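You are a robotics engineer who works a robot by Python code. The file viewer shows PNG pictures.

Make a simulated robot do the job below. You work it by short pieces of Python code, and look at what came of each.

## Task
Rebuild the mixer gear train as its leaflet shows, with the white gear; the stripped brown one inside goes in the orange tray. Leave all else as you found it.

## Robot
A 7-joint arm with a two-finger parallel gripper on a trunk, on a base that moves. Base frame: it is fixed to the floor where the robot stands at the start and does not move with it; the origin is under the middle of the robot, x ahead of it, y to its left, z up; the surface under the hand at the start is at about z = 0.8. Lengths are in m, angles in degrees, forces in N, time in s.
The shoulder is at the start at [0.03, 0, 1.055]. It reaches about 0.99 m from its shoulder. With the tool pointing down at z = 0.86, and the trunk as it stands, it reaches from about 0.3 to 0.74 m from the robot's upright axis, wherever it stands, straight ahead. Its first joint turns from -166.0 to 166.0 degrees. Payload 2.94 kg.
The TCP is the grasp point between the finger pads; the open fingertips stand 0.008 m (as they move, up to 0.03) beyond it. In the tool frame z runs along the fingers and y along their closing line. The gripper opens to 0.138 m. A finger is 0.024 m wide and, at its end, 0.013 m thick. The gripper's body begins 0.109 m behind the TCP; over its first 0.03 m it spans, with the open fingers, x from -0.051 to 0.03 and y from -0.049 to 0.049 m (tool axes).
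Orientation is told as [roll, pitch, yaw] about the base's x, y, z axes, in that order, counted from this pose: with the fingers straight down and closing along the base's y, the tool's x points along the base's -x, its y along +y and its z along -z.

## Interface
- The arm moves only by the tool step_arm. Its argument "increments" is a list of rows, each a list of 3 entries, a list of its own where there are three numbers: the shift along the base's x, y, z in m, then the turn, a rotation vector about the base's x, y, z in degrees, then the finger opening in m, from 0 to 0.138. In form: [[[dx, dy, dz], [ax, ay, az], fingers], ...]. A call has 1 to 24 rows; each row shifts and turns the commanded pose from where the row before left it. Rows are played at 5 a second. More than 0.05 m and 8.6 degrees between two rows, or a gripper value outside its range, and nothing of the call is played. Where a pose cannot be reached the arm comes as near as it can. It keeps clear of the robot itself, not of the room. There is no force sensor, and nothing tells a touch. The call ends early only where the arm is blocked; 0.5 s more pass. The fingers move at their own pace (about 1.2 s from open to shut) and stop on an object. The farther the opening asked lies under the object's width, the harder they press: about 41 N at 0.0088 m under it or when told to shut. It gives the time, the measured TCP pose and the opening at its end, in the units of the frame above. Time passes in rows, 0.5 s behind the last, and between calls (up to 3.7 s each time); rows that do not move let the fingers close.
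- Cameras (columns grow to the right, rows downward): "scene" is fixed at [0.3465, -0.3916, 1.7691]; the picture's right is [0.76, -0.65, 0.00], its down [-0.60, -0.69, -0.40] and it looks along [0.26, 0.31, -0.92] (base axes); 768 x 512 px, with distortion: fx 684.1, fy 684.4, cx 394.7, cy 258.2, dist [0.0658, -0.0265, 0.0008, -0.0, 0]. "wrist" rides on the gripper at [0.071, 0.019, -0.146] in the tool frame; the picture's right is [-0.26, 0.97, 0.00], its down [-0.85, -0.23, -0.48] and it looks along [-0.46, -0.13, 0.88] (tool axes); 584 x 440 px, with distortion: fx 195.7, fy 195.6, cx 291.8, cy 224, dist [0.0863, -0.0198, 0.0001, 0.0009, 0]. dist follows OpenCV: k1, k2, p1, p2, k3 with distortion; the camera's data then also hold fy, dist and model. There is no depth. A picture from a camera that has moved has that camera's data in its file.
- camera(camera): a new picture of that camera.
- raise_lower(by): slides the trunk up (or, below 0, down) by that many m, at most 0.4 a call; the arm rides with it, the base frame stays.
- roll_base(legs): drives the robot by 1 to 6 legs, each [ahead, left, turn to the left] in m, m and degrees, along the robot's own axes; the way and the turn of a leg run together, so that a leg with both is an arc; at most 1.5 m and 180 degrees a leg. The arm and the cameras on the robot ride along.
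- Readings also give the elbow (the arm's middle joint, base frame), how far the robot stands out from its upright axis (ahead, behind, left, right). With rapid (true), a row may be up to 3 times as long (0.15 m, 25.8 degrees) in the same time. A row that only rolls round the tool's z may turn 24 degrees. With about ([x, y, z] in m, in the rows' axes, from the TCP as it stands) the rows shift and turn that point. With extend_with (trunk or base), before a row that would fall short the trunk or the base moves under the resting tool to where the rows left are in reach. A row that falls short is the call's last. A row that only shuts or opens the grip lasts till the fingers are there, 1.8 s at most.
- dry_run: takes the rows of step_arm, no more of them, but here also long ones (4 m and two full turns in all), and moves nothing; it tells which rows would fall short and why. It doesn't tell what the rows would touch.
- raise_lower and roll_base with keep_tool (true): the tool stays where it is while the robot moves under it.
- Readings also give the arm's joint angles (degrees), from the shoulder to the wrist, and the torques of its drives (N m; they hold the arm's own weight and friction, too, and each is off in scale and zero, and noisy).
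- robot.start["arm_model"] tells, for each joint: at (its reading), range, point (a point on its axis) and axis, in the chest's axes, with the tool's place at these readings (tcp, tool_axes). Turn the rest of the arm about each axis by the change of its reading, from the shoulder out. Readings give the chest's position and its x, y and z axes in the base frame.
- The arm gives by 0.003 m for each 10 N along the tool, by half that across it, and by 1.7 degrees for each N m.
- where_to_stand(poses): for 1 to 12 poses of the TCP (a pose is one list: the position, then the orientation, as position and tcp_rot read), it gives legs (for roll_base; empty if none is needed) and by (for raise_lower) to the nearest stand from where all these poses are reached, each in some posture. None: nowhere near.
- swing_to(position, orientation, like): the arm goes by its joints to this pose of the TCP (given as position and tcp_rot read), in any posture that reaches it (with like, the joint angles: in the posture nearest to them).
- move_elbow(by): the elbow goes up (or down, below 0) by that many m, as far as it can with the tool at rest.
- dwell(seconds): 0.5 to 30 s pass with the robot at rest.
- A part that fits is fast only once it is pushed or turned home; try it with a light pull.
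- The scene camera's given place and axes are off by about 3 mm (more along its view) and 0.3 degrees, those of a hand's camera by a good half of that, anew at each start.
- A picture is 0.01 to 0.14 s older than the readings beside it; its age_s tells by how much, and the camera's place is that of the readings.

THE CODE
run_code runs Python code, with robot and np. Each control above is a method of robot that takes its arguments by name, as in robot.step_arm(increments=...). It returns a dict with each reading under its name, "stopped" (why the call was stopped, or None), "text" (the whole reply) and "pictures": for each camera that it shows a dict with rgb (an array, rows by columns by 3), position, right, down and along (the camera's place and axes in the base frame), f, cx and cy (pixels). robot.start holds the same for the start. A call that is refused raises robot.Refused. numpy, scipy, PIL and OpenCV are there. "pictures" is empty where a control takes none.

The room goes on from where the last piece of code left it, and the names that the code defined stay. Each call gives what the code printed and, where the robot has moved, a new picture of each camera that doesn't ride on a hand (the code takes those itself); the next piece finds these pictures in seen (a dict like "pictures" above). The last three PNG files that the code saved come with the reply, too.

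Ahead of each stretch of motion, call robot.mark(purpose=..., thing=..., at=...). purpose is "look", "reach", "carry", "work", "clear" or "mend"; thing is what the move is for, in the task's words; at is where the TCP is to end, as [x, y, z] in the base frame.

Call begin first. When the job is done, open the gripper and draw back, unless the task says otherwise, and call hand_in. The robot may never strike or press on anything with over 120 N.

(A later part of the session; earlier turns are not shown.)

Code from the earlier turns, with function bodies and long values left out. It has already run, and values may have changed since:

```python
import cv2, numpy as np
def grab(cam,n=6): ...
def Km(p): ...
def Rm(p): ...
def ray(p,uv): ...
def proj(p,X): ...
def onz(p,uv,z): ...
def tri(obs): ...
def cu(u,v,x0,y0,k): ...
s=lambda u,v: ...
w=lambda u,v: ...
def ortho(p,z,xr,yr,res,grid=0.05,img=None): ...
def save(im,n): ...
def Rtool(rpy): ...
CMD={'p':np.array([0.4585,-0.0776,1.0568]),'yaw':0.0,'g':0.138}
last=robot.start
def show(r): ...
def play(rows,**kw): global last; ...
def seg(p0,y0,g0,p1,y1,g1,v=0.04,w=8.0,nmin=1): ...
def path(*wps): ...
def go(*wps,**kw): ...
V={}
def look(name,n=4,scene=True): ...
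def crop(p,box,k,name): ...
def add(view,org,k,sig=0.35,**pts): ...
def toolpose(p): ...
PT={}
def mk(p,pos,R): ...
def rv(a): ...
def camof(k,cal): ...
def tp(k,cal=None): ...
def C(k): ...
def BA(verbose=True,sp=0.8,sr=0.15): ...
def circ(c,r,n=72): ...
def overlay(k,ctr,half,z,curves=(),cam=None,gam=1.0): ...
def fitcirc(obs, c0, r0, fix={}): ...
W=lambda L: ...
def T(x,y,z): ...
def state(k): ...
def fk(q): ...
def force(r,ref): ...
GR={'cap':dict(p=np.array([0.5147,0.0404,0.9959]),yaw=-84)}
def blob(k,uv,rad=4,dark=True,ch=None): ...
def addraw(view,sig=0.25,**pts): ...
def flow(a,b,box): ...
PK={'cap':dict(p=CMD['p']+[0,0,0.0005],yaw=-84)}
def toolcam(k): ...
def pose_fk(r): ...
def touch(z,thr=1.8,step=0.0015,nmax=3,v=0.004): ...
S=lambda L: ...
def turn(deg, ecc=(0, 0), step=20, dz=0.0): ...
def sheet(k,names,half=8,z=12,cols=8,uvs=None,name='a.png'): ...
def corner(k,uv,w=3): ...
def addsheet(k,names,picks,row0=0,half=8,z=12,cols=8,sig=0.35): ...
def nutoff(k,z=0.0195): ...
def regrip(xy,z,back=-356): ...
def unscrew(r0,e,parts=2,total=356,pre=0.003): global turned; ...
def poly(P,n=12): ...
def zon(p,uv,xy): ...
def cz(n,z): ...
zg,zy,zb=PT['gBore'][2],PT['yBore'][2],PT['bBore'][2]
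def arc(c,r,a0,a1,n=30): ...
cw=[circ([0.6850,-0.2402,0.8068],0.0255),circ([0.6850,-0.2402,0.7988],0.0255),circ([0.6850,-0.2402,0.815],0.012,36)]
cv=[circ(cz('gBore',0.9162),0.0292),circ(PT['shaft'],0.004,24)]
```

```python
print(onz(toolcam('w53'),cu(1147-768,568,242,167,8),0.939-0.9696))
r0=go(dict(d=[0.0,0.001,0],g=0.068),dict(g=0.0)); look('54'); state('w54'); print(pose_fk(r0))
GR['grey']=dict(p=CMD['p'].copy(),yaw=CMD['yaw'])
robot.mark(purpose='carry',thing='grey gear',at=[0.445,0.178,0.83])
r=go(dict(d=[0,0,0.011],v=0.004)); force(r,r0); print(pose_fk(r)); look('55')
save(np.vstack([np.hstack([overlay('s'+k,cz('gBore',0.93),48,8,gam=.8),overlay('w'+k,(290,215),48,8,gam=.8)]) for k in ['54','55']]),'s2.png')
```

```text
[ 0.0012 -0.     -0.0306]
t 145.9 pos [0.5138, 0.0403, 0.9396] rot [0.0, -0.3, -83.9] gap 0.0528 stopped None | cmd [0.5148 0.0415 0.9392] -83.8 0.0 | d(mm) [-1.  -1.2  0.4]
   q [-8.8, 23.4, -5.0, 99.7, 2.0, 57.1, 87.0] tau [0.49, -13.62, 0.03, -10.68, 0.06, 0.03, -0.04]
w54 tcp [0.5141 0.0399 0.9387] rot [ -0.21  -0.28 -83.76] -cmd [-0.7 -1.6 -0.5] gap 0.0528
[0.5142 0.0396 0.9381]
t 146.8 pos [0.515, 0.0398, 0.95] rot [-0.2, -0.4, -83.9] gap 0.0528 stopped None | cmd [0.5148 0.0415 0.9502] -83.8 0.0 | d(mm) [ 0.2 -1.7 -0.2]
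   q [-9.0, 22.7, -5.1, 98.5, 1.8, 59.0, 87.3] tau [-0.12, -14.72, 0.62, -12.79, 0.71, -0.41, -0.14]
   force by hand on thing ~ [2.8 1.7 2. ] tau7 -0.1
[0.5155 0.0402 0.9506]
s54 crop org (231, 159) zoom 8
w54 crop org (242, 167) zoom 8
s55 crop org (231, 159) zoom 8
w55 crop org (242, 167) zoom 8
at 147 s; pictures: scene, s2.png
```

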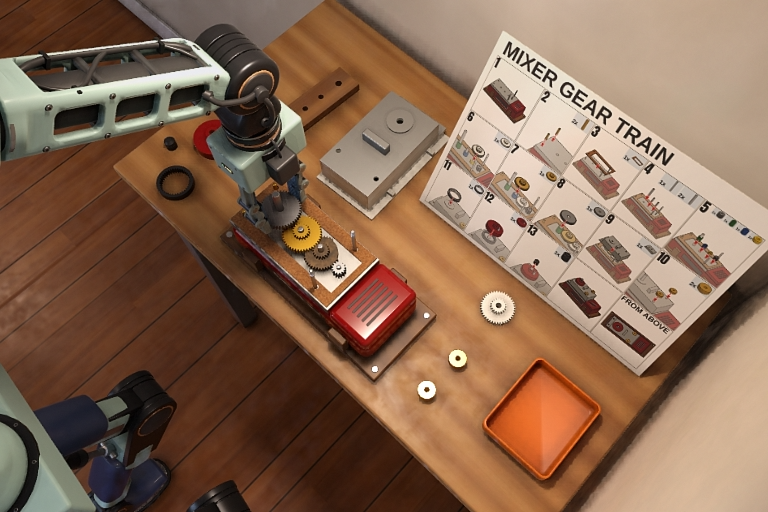

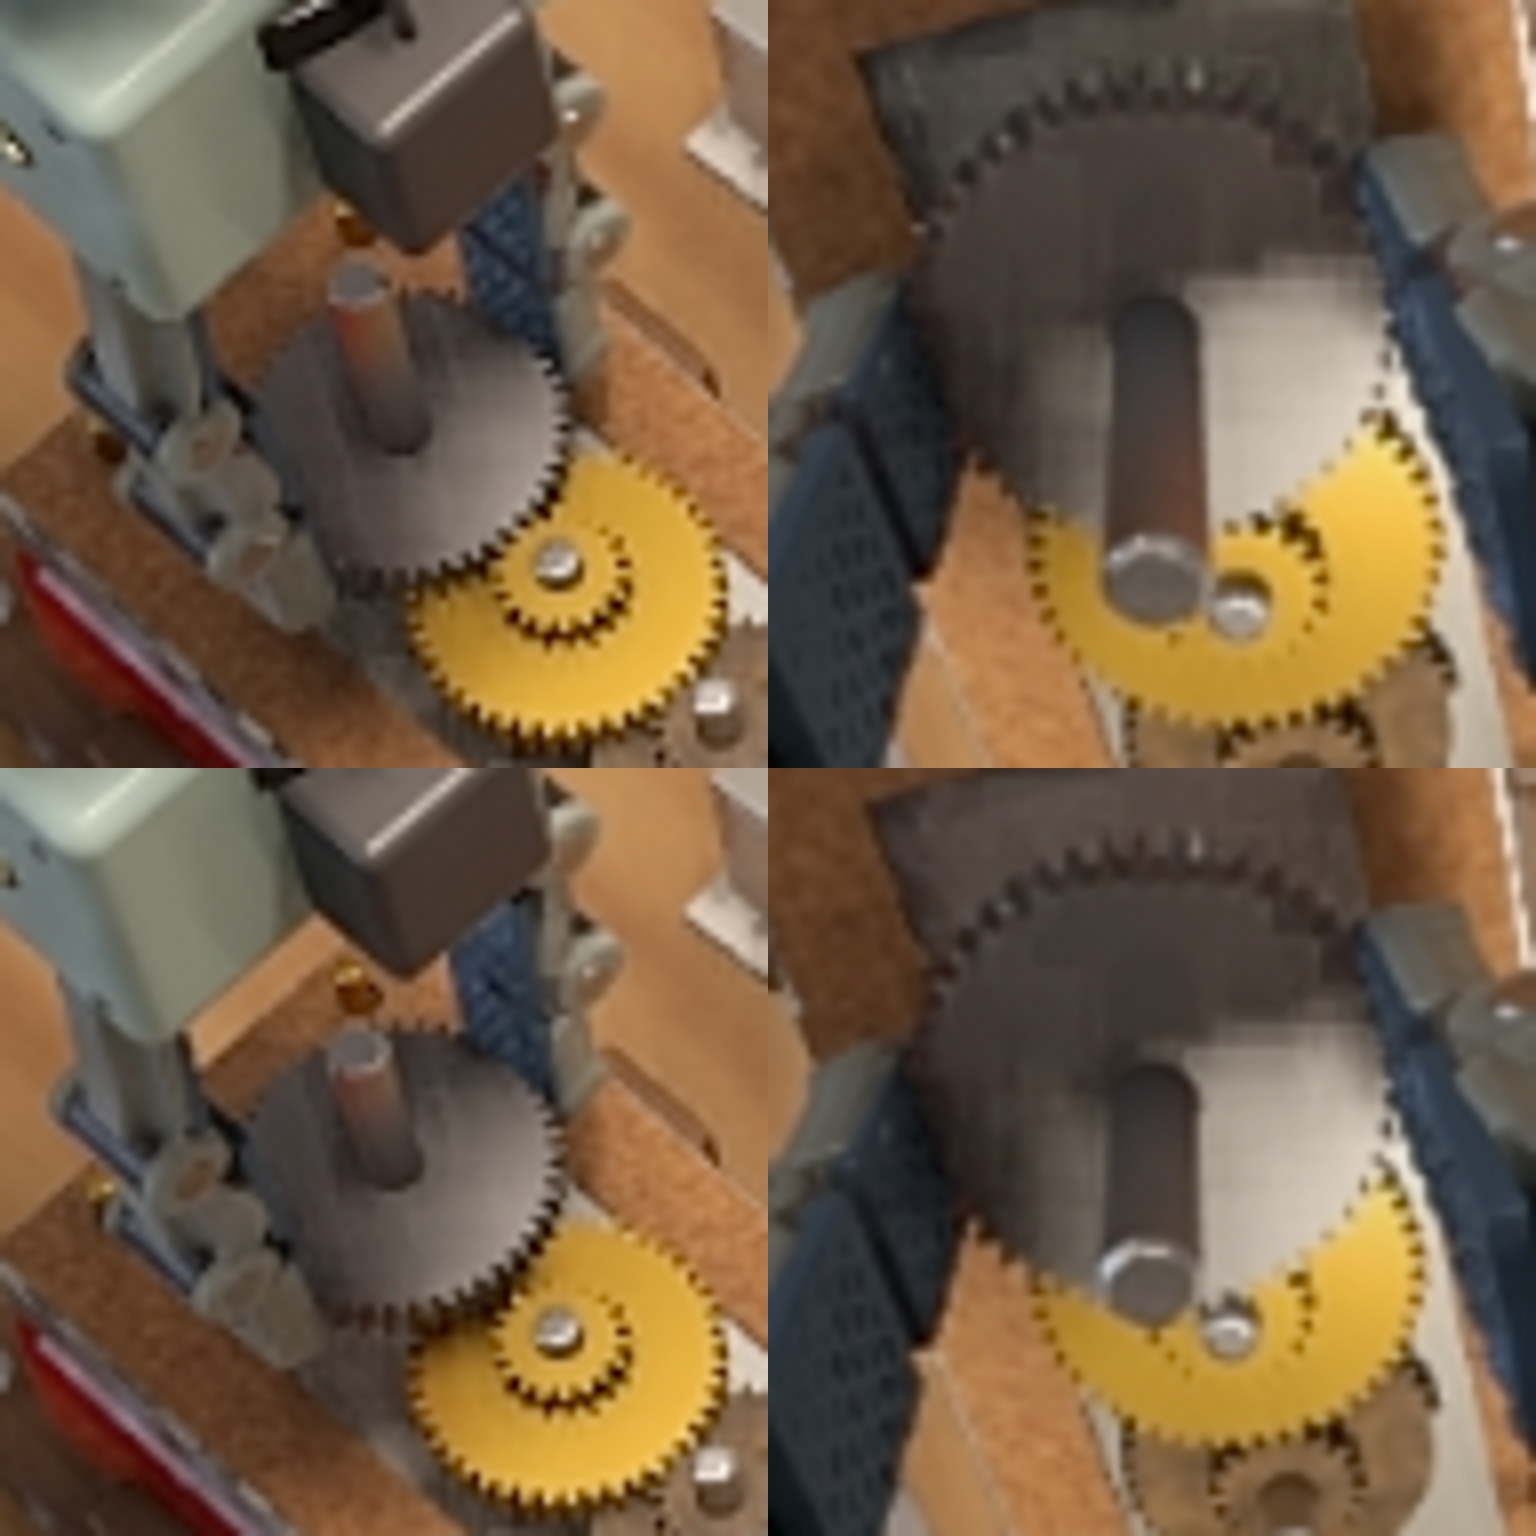

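```python
r=go(dict(d=[-0.0004,-0.0004,0.043],v=0.011)); force(r,r0); print(pose_fk(r)); look('56'); state('w56')
r=go(dict(d=[0,0,0.013],v=0.007)); force(r,r0); print(pose_fk(r)); look('57'); state('w57')
save(np.vstack([np.hstack([overlay('s'+k,cz('gBore',0.95),48,8,gam=.8),overlay('w'+k,(290,215),48,8,gam=.8)]) for k in ['56','57']]),'s2.png')
```

```text
t 148.0 pos [0.514, 0.0402, 0.9939] rot [0.0, -0.3, -83.8] gap 0.0528 stopped None | cmd [0.5144 0.0411 0.9932] -83.8 0.0 | d(mm) [-0.4 -0.9  0.7]
   q [-9.1, 19.8, -5.3, 95.2, 1.7, 65.1, 87.3] tau [0.48, -14.23, -0.36, -12.2, 0.23, 0.12, -0.12]
   force by hand on thing ~ [ 1.5 -0.1  1.6] tau7 -0.08
[0.5141 0.0402 0.9939]
w56 tcp [0.5146 0.0413 0.9944] rot [ -0.16  -0.36 -83.82] -cmd [0.2 0.2 1.2] gap 0.0528
t 148.7 pos [0.5138, 0.0417, 1.0066] rot [0.1, -0.3, -83.9] gap 0.0528 stopped None | cmd [0.5144 0.0411 1.0062] -83.8 0.0 | d(mm) [-0.6  0.6  0.4]
   q [-9.2, 19.2, -5.3, 93.8, 1.6, 67.1, 87.3] tau [0.36, -13.16, -0.1, -12.7, 0.16, -0.05, -0.05]
   force by hand on thing ~ [ 3.7  0.4 -0.3] tau7 -0.01
[0.5145 0.0411 1.0072]
w57 tcp [0.5137 0.0402 1.0083] rot [ -0.18  -0.19 -83.81] -cmd [-0.7 -0.9  2.1] gap 0.0528
s56 crop org (229, 152) zoom 8
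w56 crop org (242, 167) zoom 8
s57 crop org (229, 152) zoom 8
w57 crop org (242, 167) zoom 8
at 149 s; pictures: scene, s2.png
```

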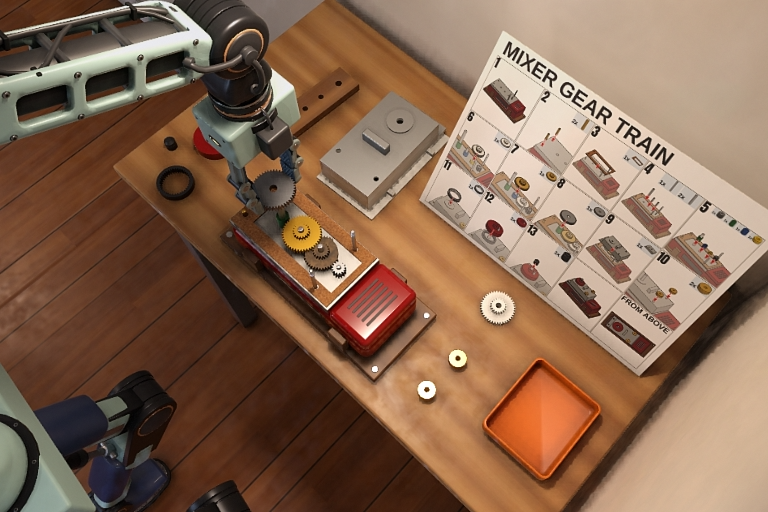

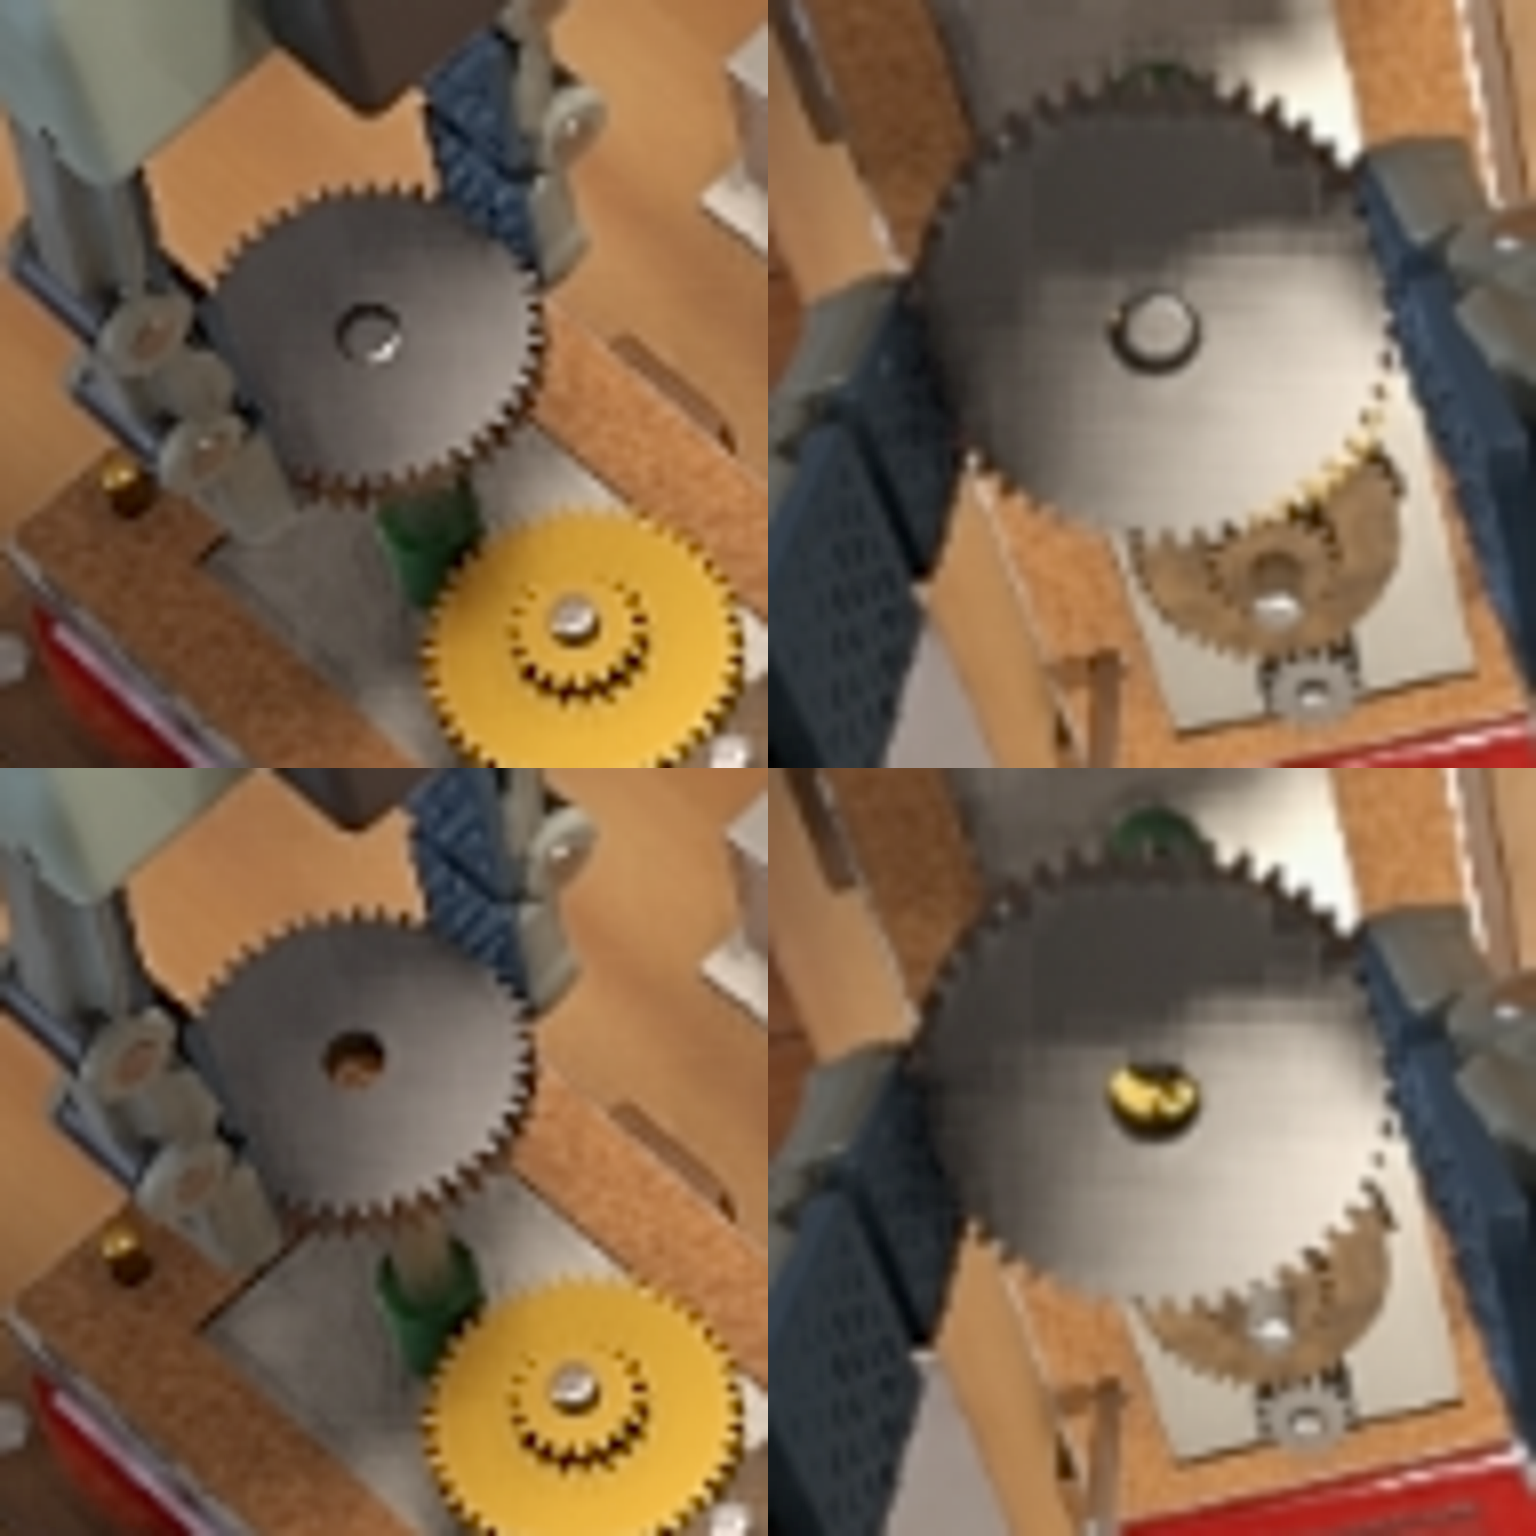

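```python
go(dict(d=[-0.002,0.004,0.012]),dict(p=[0.495,0.085,1.02]),dict(p=[0.46,0.16,0.975]),dict(p=[0.446,0.177,0.91]),dict(p=[0.445,0.178,0.862]),dict(p=[0.445,0.178,0.838],v=0.012))
touch(0.8285,nmax=3); look('58'); print(pose_fk(last))
save(np.hstack([overlay('s58',tp('w58')[0]-[0,0,.03],48,8,gam=.8),overlay('w58',(290,215),48,8,gam=.8)]),'s2.png')
```

```text
t 151.6 pos [0.4425, 0.1787, 0.8387] rot [-0.2, 0.0, -84.0] gap 0.0528 stopped None | cmd [0.445 0.178 0.838] -83.8 0.0 | d(mm) [-2.5  0.7  0.7]
   q [-22.2, 28.1, 1.5, 111.9, -0.9, 40.2, 108.1] tau [0.56, -13.96, 0.15, -10.08, 0.18, 0.06, -0.12]
t 152.4 pos [0.4447, 0.1788, 0.8295] rot [-0.2, 0.0, -84.0] gap 0.0528 stopped None | cmd [0.445  0.178  0.8285] -83.8 0.0 | d(mm) [-0.3  0.8  1. ]
   q [-22.1, 29.2, 1.4, 111.8, -0.9, 39.2, 107.9] tau [0.44, -14.92, 0.67, -9.15, 0.19, -0.06, -0.08]
   force by hand on thing ~ [-2.2 -0.2  2.6] tau7 0.04
t 153.0 pos [0.4446, 0.1786, 0.829] rot [-0.1, 0.0, -83.9] gap 0.0528 stopped None | cmd [0.445 0.178 0.827] -83.8 0.0 | d(mm) [-0.4  0.6  2. ]
   q [-22.2, 29.2, 1.3, 112.0, -1.0, 38.8, 108.0] tau [0.18, -12.43, -0.02, -7.36, 0.04, -0.23, 0.03]
   force by hand on thing ~ [-2.4 -0.9 -2.9] tau7 0.15
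[0.445  0.1784 0.8295]
s58 crop org (155, 164) zoom 8
w58 crop org (242, 167) zoom 8
at 153 s; pictures: scene, s2.png
```

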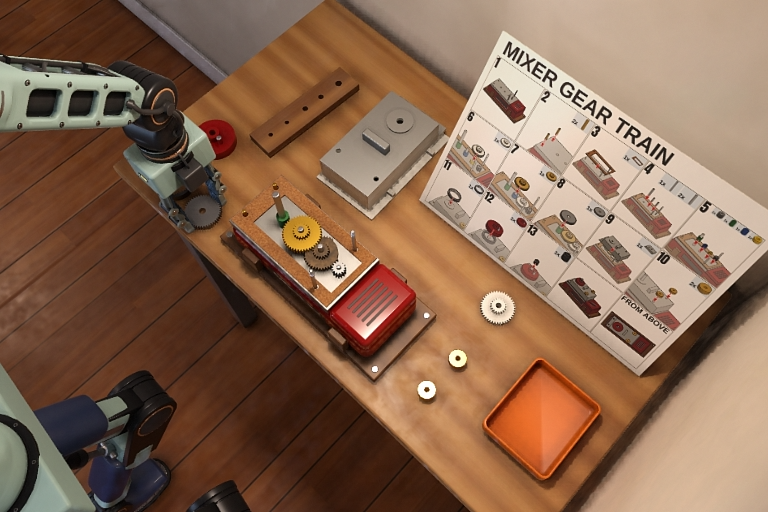

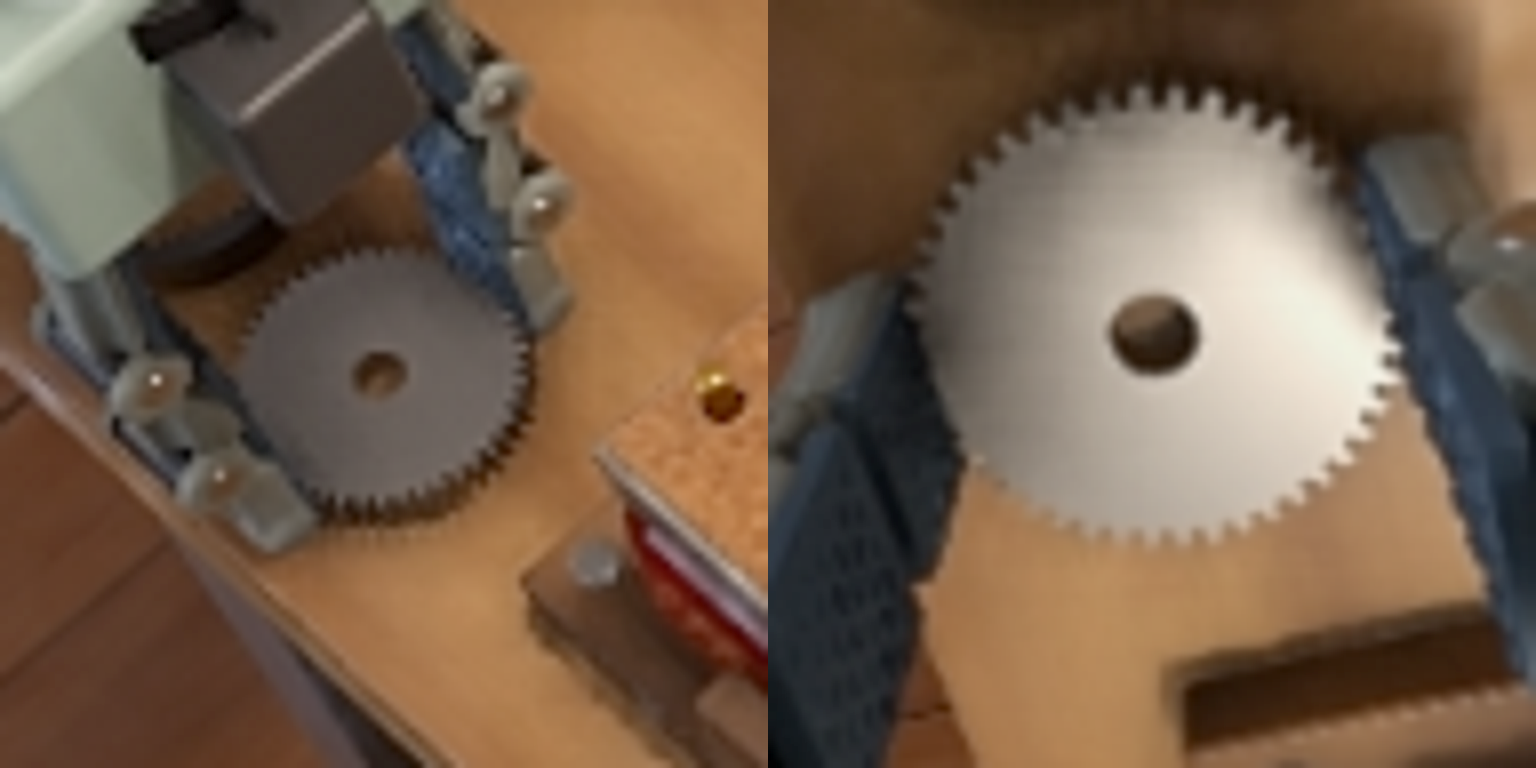

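```python
PK['grey']=dict(p=CMD['p']+[0,0,0.0018],yaw=CMD['yaw'])
robot.mark(purpose='clear',thing='grey gear',at=[0.445,0.178,0.865])
go(dict(d=[0,0,0.001],g=0.074)); look('59')
robot.mark(purpose='reach',thing='yellow gear',at=[0.518,0.0013,0.929])
go(dict(d=[0,0,0.035]),dict(p=[0.452,0.165,0.95]),dict(p=[0.478,0.105,1.018]),dict(p=[0.51,0.02,1.02]),dict(p=[0.5185,0.0018,0.995]),dict(p=[0.5185,0.0018,0.930],v=0.022))
look('60'); state('w60'); print(pose_fk(last))
cv=[circ(cz('ySh',0.907),0.0285),circ(PT['ySh'],0.003,24)]
save(np.hstack([overlay('s60',cz('ySh',0.92),48,8,cv,gam=.8),overlay('w60',(290,215),48,8,cv,gam=.8)]),'s2.png')
```

```text
t 153.7 pos [0.4443, 0.1774, 0.8272] rot [-0.1, 0.0, -83.9] gap 0.0741 stopped None | cmd [0.445 0.178 0.828] -83.8 0.074 | d(mm) [-0.7 -0.6 -0.8]
   q [-22.2, 29.3, 1.3, 112.2, -1.0, 38.6, 107.9] tau [0.39, -14.2, 0.46, -8.3, 0.22, -0.1, -0.11]
t 157.0 pos [0.5185, 0.0022, 0.9316] rot [-0.1, 0.0, -83.9] gap 0.0741 stopped None | cmd [0.5185 0.0018 0.93  ] -83.8 0.074 | d(mm) [0.  0.4 1.6]
   q [-4.9, 24.5, -6.0, 99.4, 3.0, 56.3, 81.7] tau [0.46, -14.16, 0.25, -10.16, 0.09, -0.11, -0.05]
w60 tcp [0.519  0.0021 0.9317] rot [ -0.14   0.08 -83.77] -cmd [0.5 0.3 1.7] gap 0.0741
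[0.5198 0.0017 0.9306]
s60 crop org (252, 180) zoom 8
w60 crop org (242, 167) zoom 8
at 157 s; pictures: scene, s2.png
```

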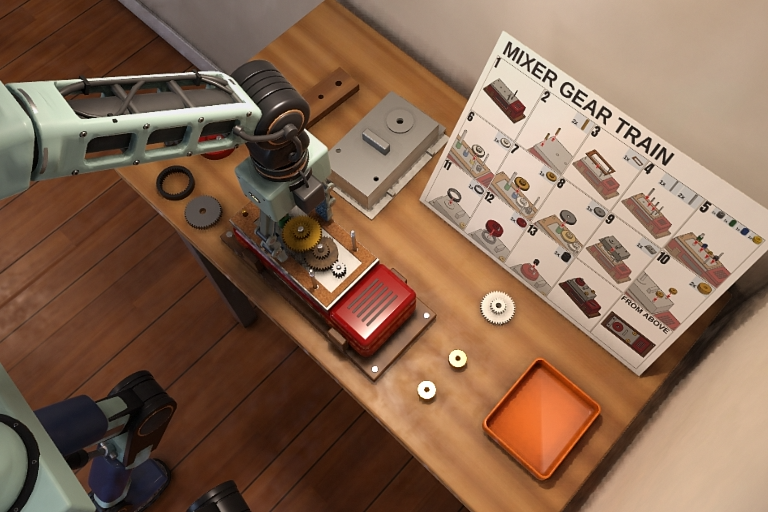

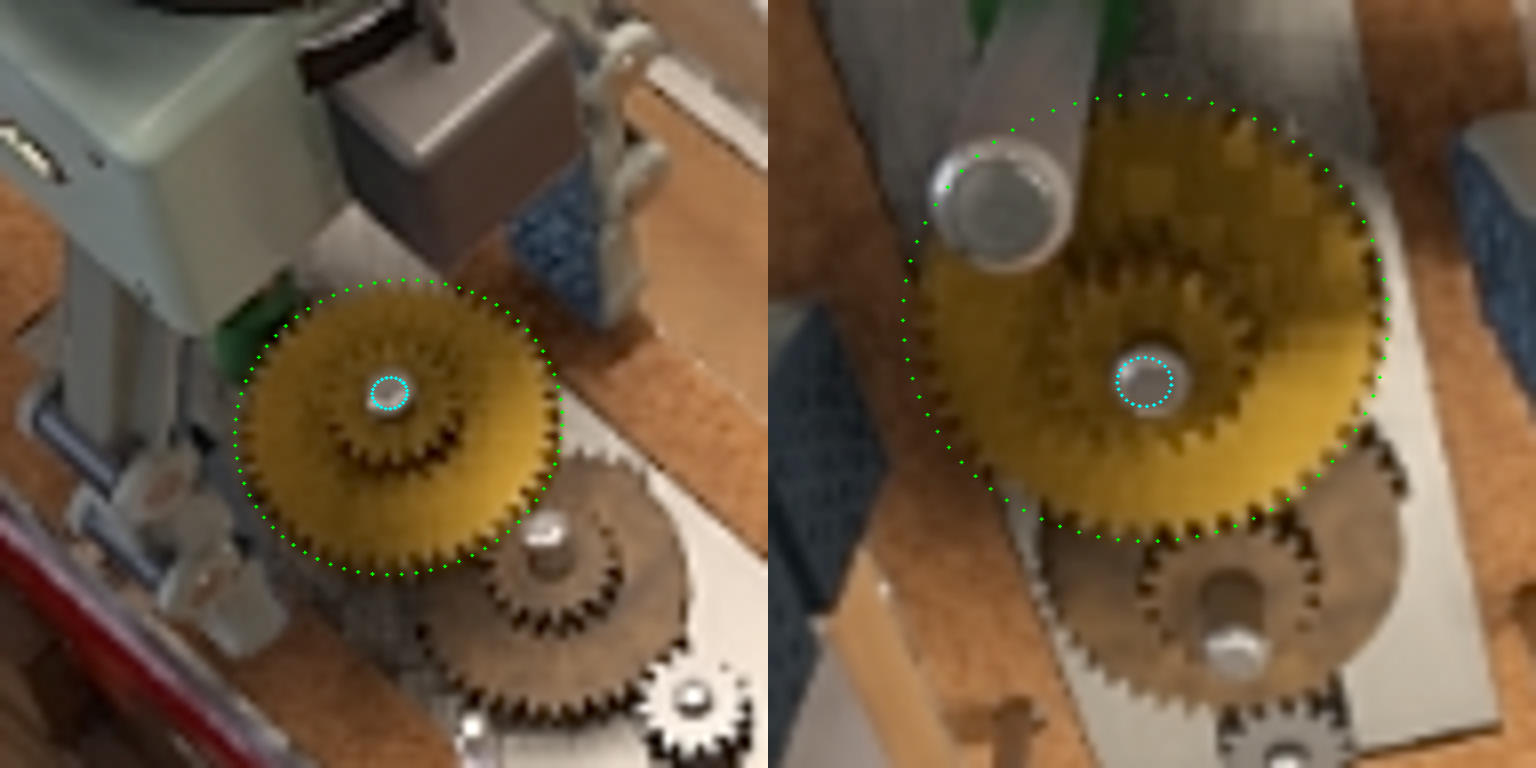

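```python
r0=go(dict(d=[-0.0004,0,-0.001],g=0.066),dict(g=0.0)); look('61'); state('w61'); print(pose_fk(r0))
GR['yellow']=dict(p=CMD['p'].copy(),yaw=CMD['yaw'])
robot.mark(purpose='carry',thing='yellow gear',at=[0.528,0.172,0.83])
r=go(dict(d=[0,0,0.011],v=0.004)); force(r,r0); print(pose_fk(r)); look('62')
r=go(dict(d=[0,0,0.015],v=0.005)); force(r,r0); print(pose_fk(r)); look('63')
save(np.vstack([np.hstack([overlay('s'+k,cz('ySh',0.92),48,8,gam=.8),overlay('w'+k,(290,215),48,8,gam=.8)]) for k in ['61','63']]),'s2.png')
```

```text
t 158.1 pos [0.518, 0.0012, 0.929] rot [-0.1, 0.0, -83.9] gap 0.0511 stopped None | cmd [0.5181 0.0018 0.929 ] -83.8 0.0 | d(mm) [-0.1 -0.6 -0. ]
   q [-4.9, 24.4, -6.0, 99.7, 3.0, 56.0, 81.6] tau [0.37, -13.96, -0.13, -10.95, 0.1, 0.04, -0.03]
w61 tcp [0.5182 0.0019 0.9303] rot [ -0.3    0.02 -83.85] -cmd [0.1 0.1 1.3] gap 0.0511
[0.5192 0.0016 0.9299]
t 159.1 pos [0.5182, -0.0002, 0.9406] rot [-0.1, 0.0, -83.9] gap 0.0511 stopped None | cmd [0.5181 0.0018 0.94  ] -83.8 0.0 | d(mm) [ 0.1 -2.   0.6]
   q [-4.9, 23.5, -6.2, 99.1, 2.9, 57.5, 81.6] tau [0.02, -14.32, -0.06, -12.09, 0.13, 0.07, -0.1]
   force by hand on thing ~ [1.3 0.4 0.8] tau7 -0.07
[ 0.5185 -0.      0.9408]
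t 159.9 pos [0.5168, 0.0013, 0.9549] rot [-0.1, 0.0, -83.9] gap 0.0511 stopped None | cmd [0.5181 0.0018 0.955 ] -83.8 0.0 | d(mm) [-1.3 -0.5 -0.1]
   q [-5.1, 22.4, -6.2, 98.3, 2.8, 59.5, 81.8] tau [0.18, -14.37, -0.32, -12.43, 0.1, 0.05, -0.07]
   force by hand on thing ~ [1.8 0.  1. ] tau7 -0.04
[0.517  0.0019 0.9546]
s61 crop org (252, 180) zoom 8
w61 crop org (242, 167) zoom 8
s63 crop org (252, 180) zoom 8
w63 crop org (242, 167) zoom 8
at 160 s; pictures: scene, s2.png
```

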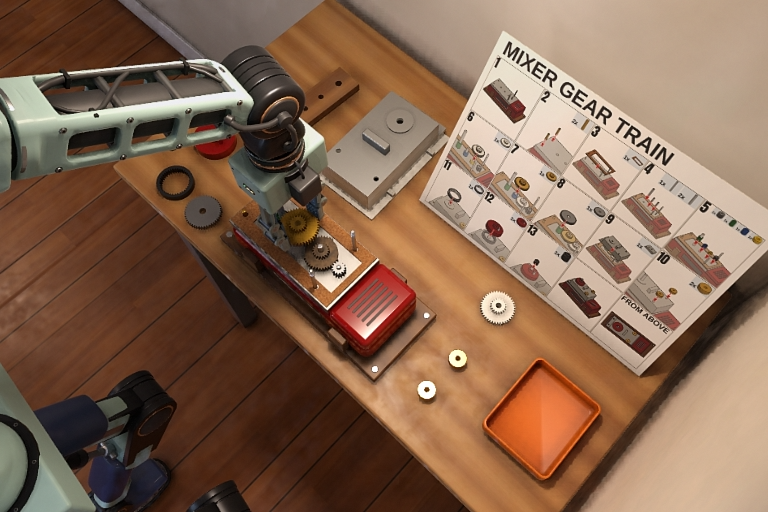

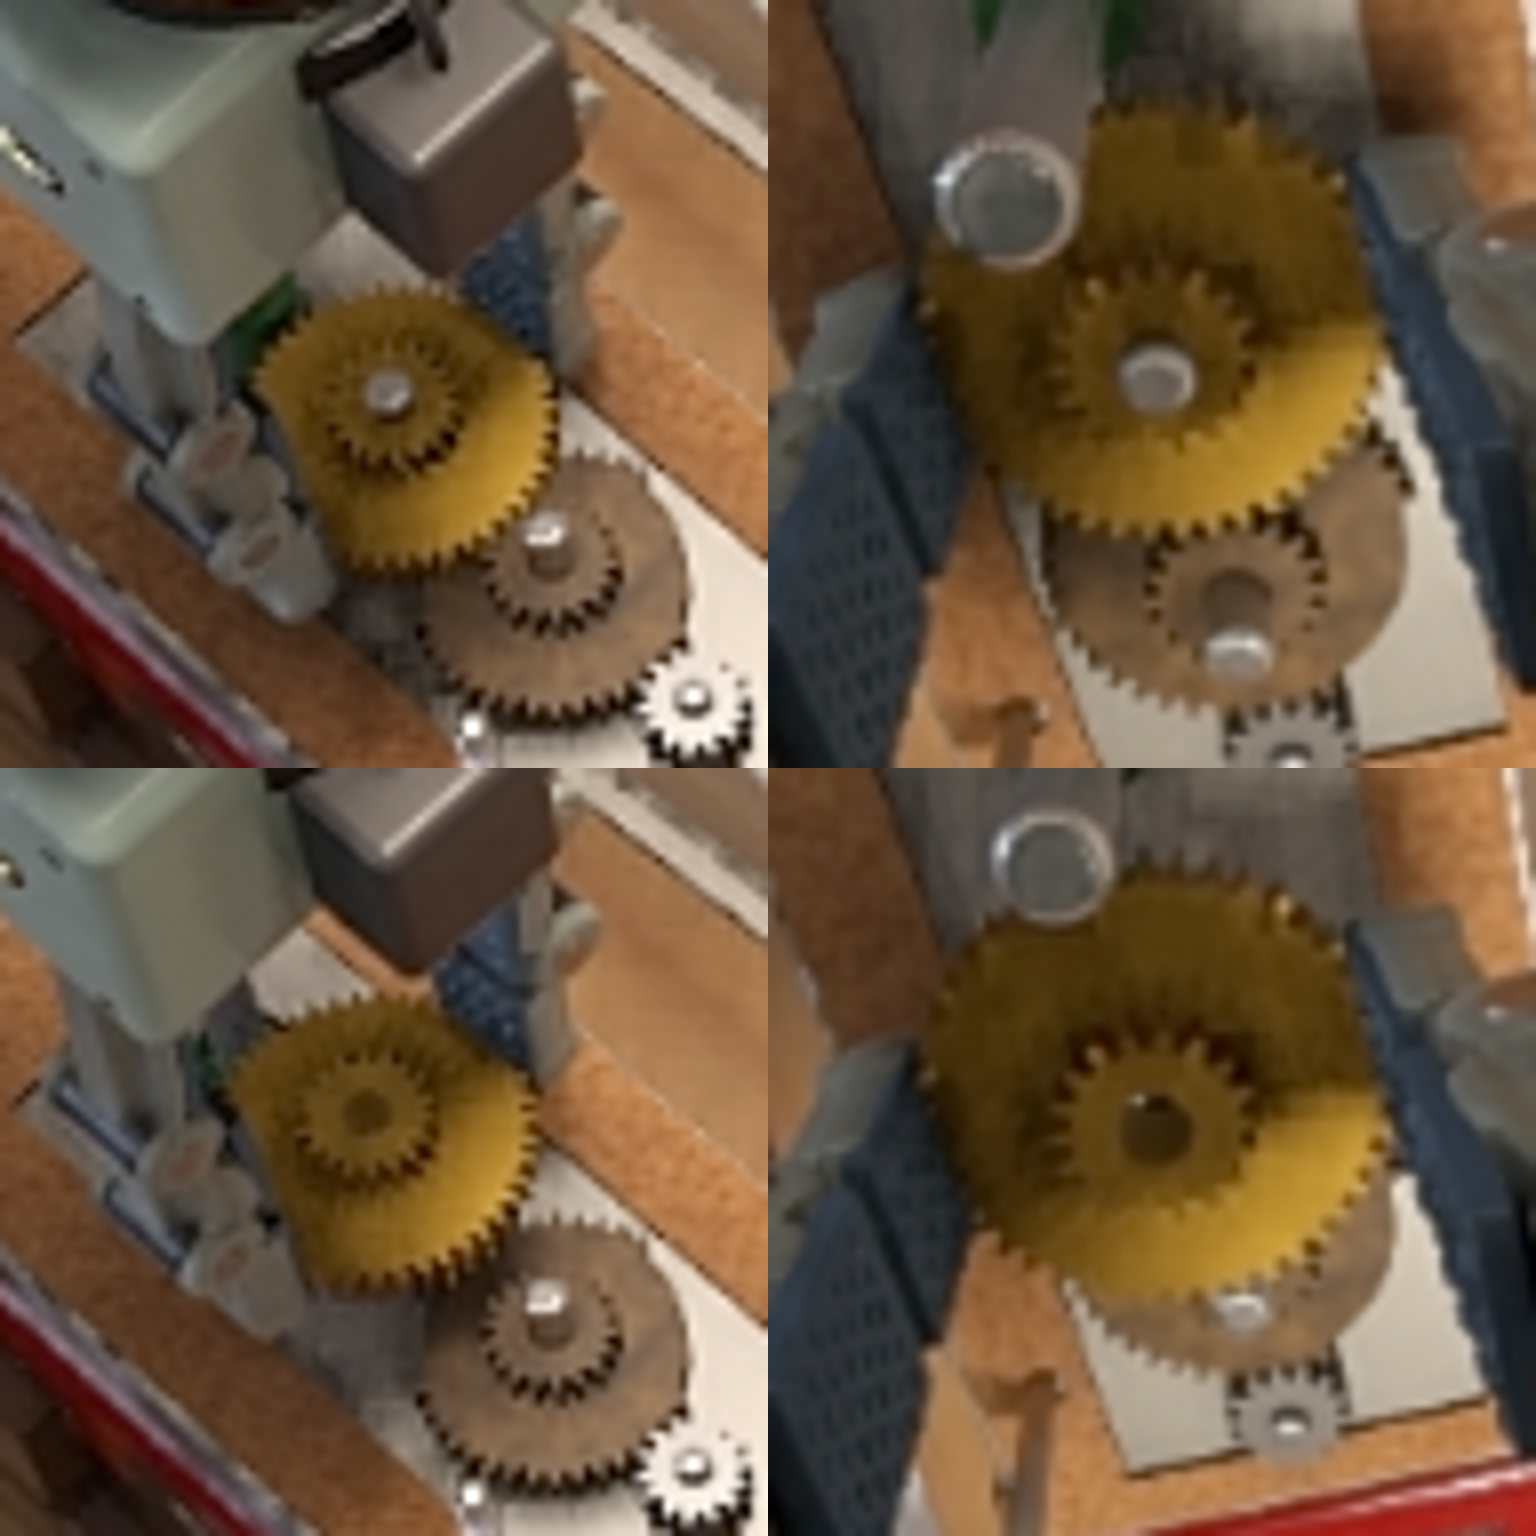

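```python
go(dict(d=[0,-0.002,0.06],v=0.03),dict(p=[0.52,0.03,1.025]),dict(p=[0.524,0.10,1.015]),dict(p=[0.527,0.16,0.97]),dict(p=[0.528,0.172,0.91]),dict(p=[0.528,0.172,0.862]),dict(p=[0.528,0.172,0.838],v=0.012))
touch(0.8275,nmax=3); look('64',n=8); print(pose_fk(last))
save(np.hstack([overlay('s64',tp('w64')[0]-[0,0,.03],48,8,gam=.8),overlay('w64',(290,215),48,8,gam=.8)]),'s2.png')
crop(V['s64'],(250,180,365,295),12,'s1.png')
```

```text
t 163.1 pos [0.5268, 0.1699, 0.8384] rot [-0.1, 0.0, -83.9] gap 0.0511 stopped None | cmd [0.528 0.172 0.838] -83.8 0.0 | d(mm) [-1.2 -2.1  0.4]
   q [-19.5, 37.1, -0.8, 95.4, 0.7, 47.5, 102.3] tau [-0.29, -16.28, -0.11, -9.92, 0.18, 0.0, 0.02]
t 164.0 pos [0.5271, 0.1711, 0.8298] rot [-0.1, 0.0, -83.9] gap 0.0511 stopped None | cmd [0.528  0.172  0.8275] -83.8 0.0 | d(mm) [-0.9 -0.9  2.3]
   q [-19.5, 38.0, -0.8, 95.5, 0.7, 46.5, 102.2] tau [0.15, -13.95, -0.19, -9.07, 0.21, -0.31, -0.1]
   force by hand on thing ~ [ 1.2 -0.1 -4.9] tau7 -0.12
[0.5279 0.1706 0.8297]
s64 crop org (201, 137) zoom 8
w64 crop org (242, 167) zoom 8
at 164 s; pictures: scene, s2.png, s1.png
```

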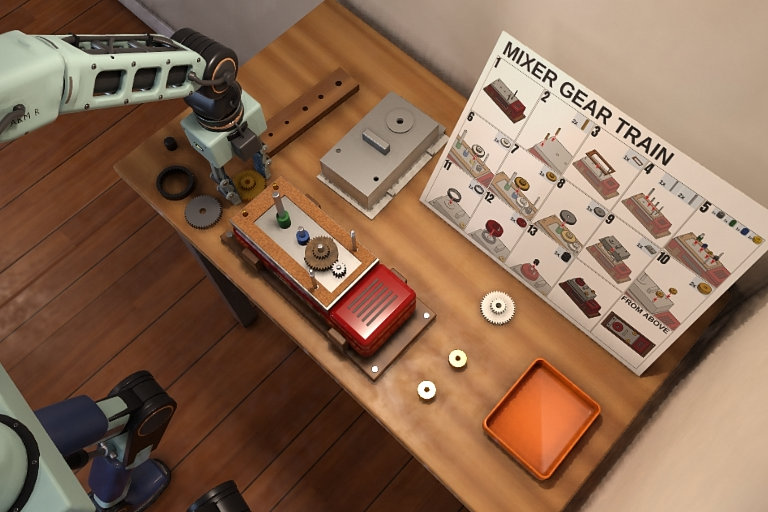

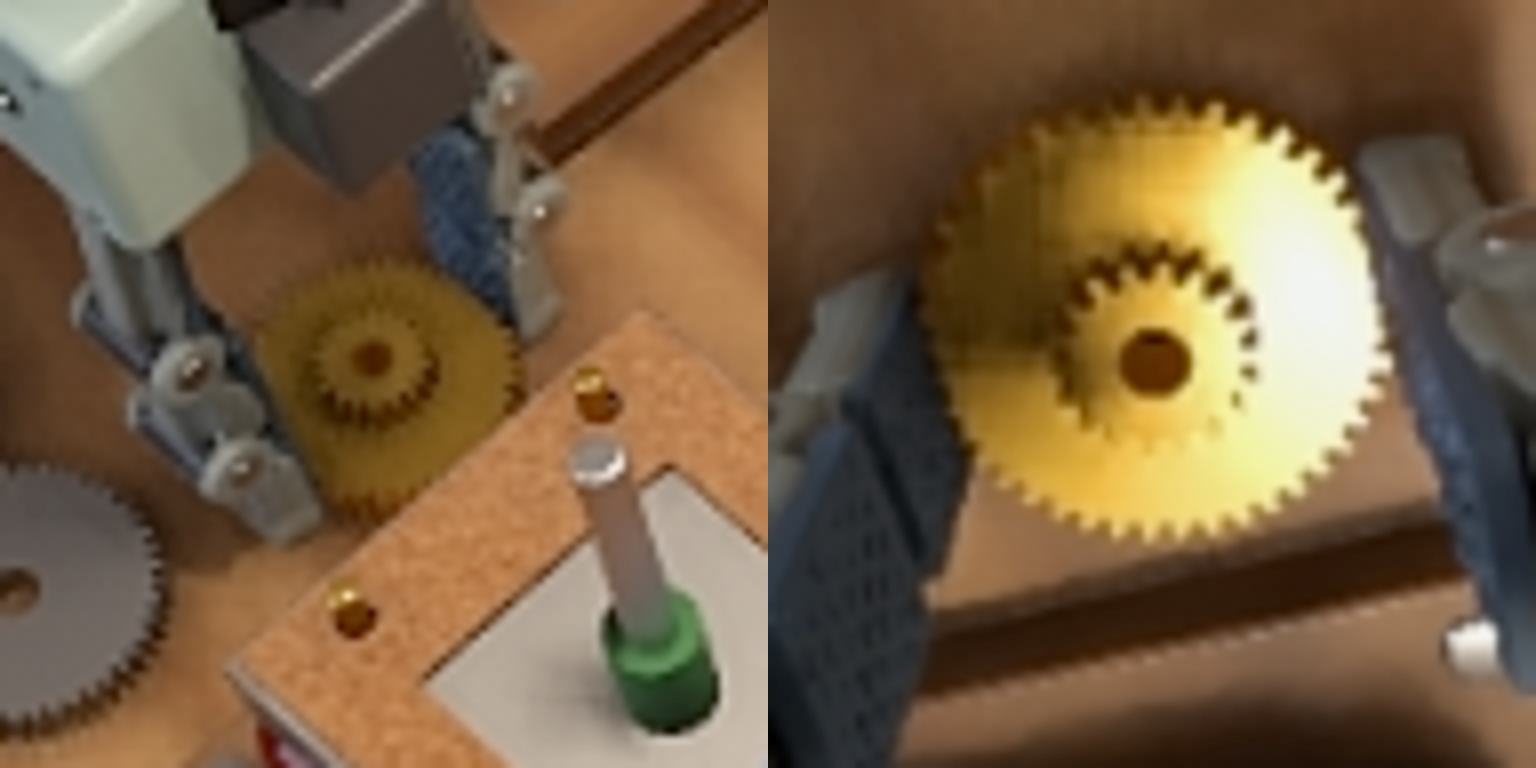

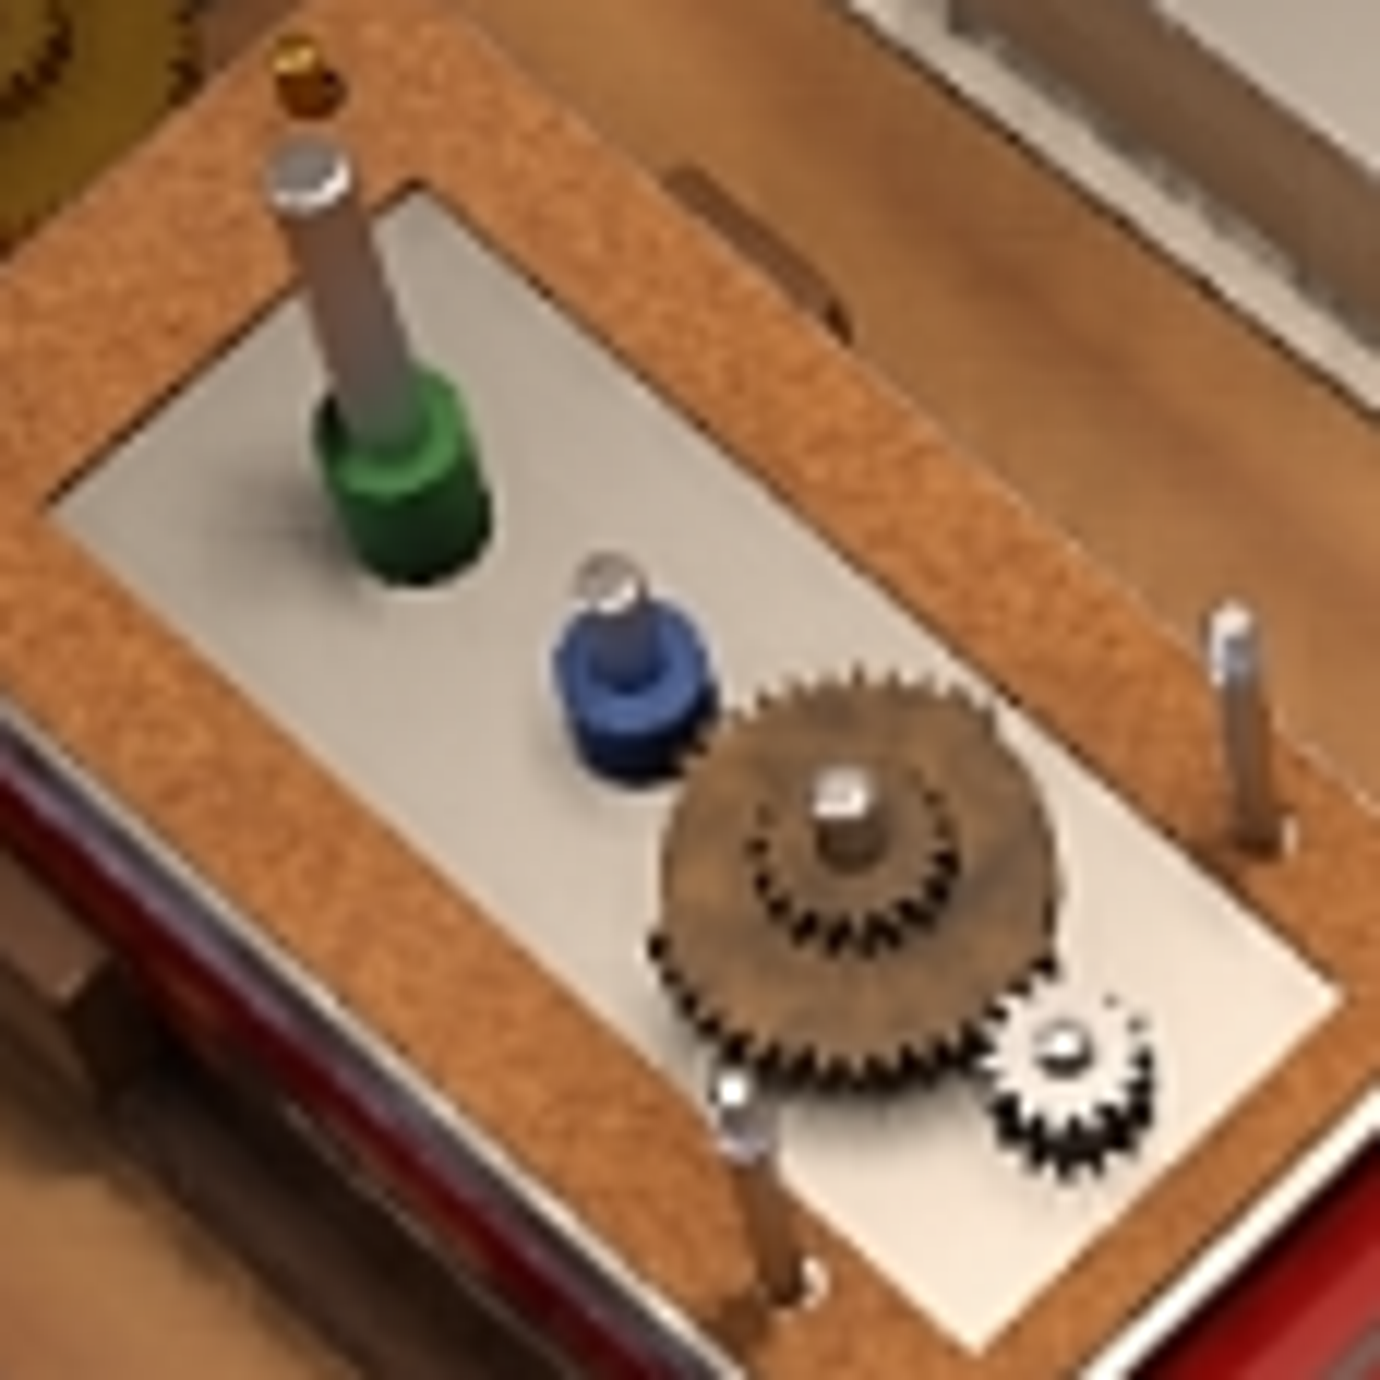

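```python
PK['yellow']=dict(p=CMD['p']+[0,0,0.002],yaw=CMD['yaw'])
robot.mark(purpose='clear',thing='yellow gear',at=[0.528,0.172,0.865])
go(dict(d=[0,0,0.0013],g=0.069)); look('65')
robot.mark(purpose='reach',thing='brown gear',at=[0.5223,-0.0362,0.921])
go(dict(d=[0,0,0.04]),dict(p=[0.528,0.168,0.95],g=0.066),dict(p=[0.526,0.11,1.018]),dict(p=[0.523,0.0,1.022]),dict(p=[0.522,-0.033,1.0]),dict(p=[0.522,-0.0357,0.975]),dict(p=[0.522,-0.0357,0.9205],v=0.019))
look('66'); state('w66'); print(pose_fk(last))
cv=[circ(cz('bSh',0.898),0.0255),circ(PT['bSh'],0.003,24)]
save(np.hstack([overlay('s66',cz('bSh',0.92),48,8,cv,gam=.8),overlay('w66',(290,215),48,8,cv,gam=.8)]),'s2.png')
crop(V['w66'],(0,0,584,440),2,'b.png')
```

```text
t 164.7 pos [0.5272, 0.1709, 0.8283] rot [-0.1, 0.0, -83.9] gap 0.069 stopped None | cmd [0.528  0.172  0.8288] -83.8 0.069 | d(mm) [-0.8 -1.1 -0.5]
   q [-19.7, 38.0, -0.8, 95.7, 0.7, 46.3, 102.3] tau [0.29, -16.53, 0.18, -9.39, 0.16, -0.11, -0.07]
t 168.2 pos [0.5217, -0.0371, 0.9209] rot [-0.1, 0.1, -83.9] gap 0.0663 stopped None | cmd [ 0.522  -0.0357  0.9205] -83.8 0.066 | d(mm) [-0.3 -1.4  0.4]
   q [-1.6, 25.6, -7.6, 99.5, 4.0, 55.2, 76.3] tau [0.18, -14.3, -0.31, -10.54, 0.14, -0.05, 0.06]
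w66 tcp [ 0.52   -0.037   0.9207] rot [ -0.23   0.04 -83.81] -cmd [-2.  -1.3  0.2] gap 0.0663
[ 0.5207 -0.0372  0.9212]
s66 crop org (271, 197) zoom 8
w66 crop org (242, 167) zoom 8
at 168 s; pictures: scene, s2.png, b.png
```

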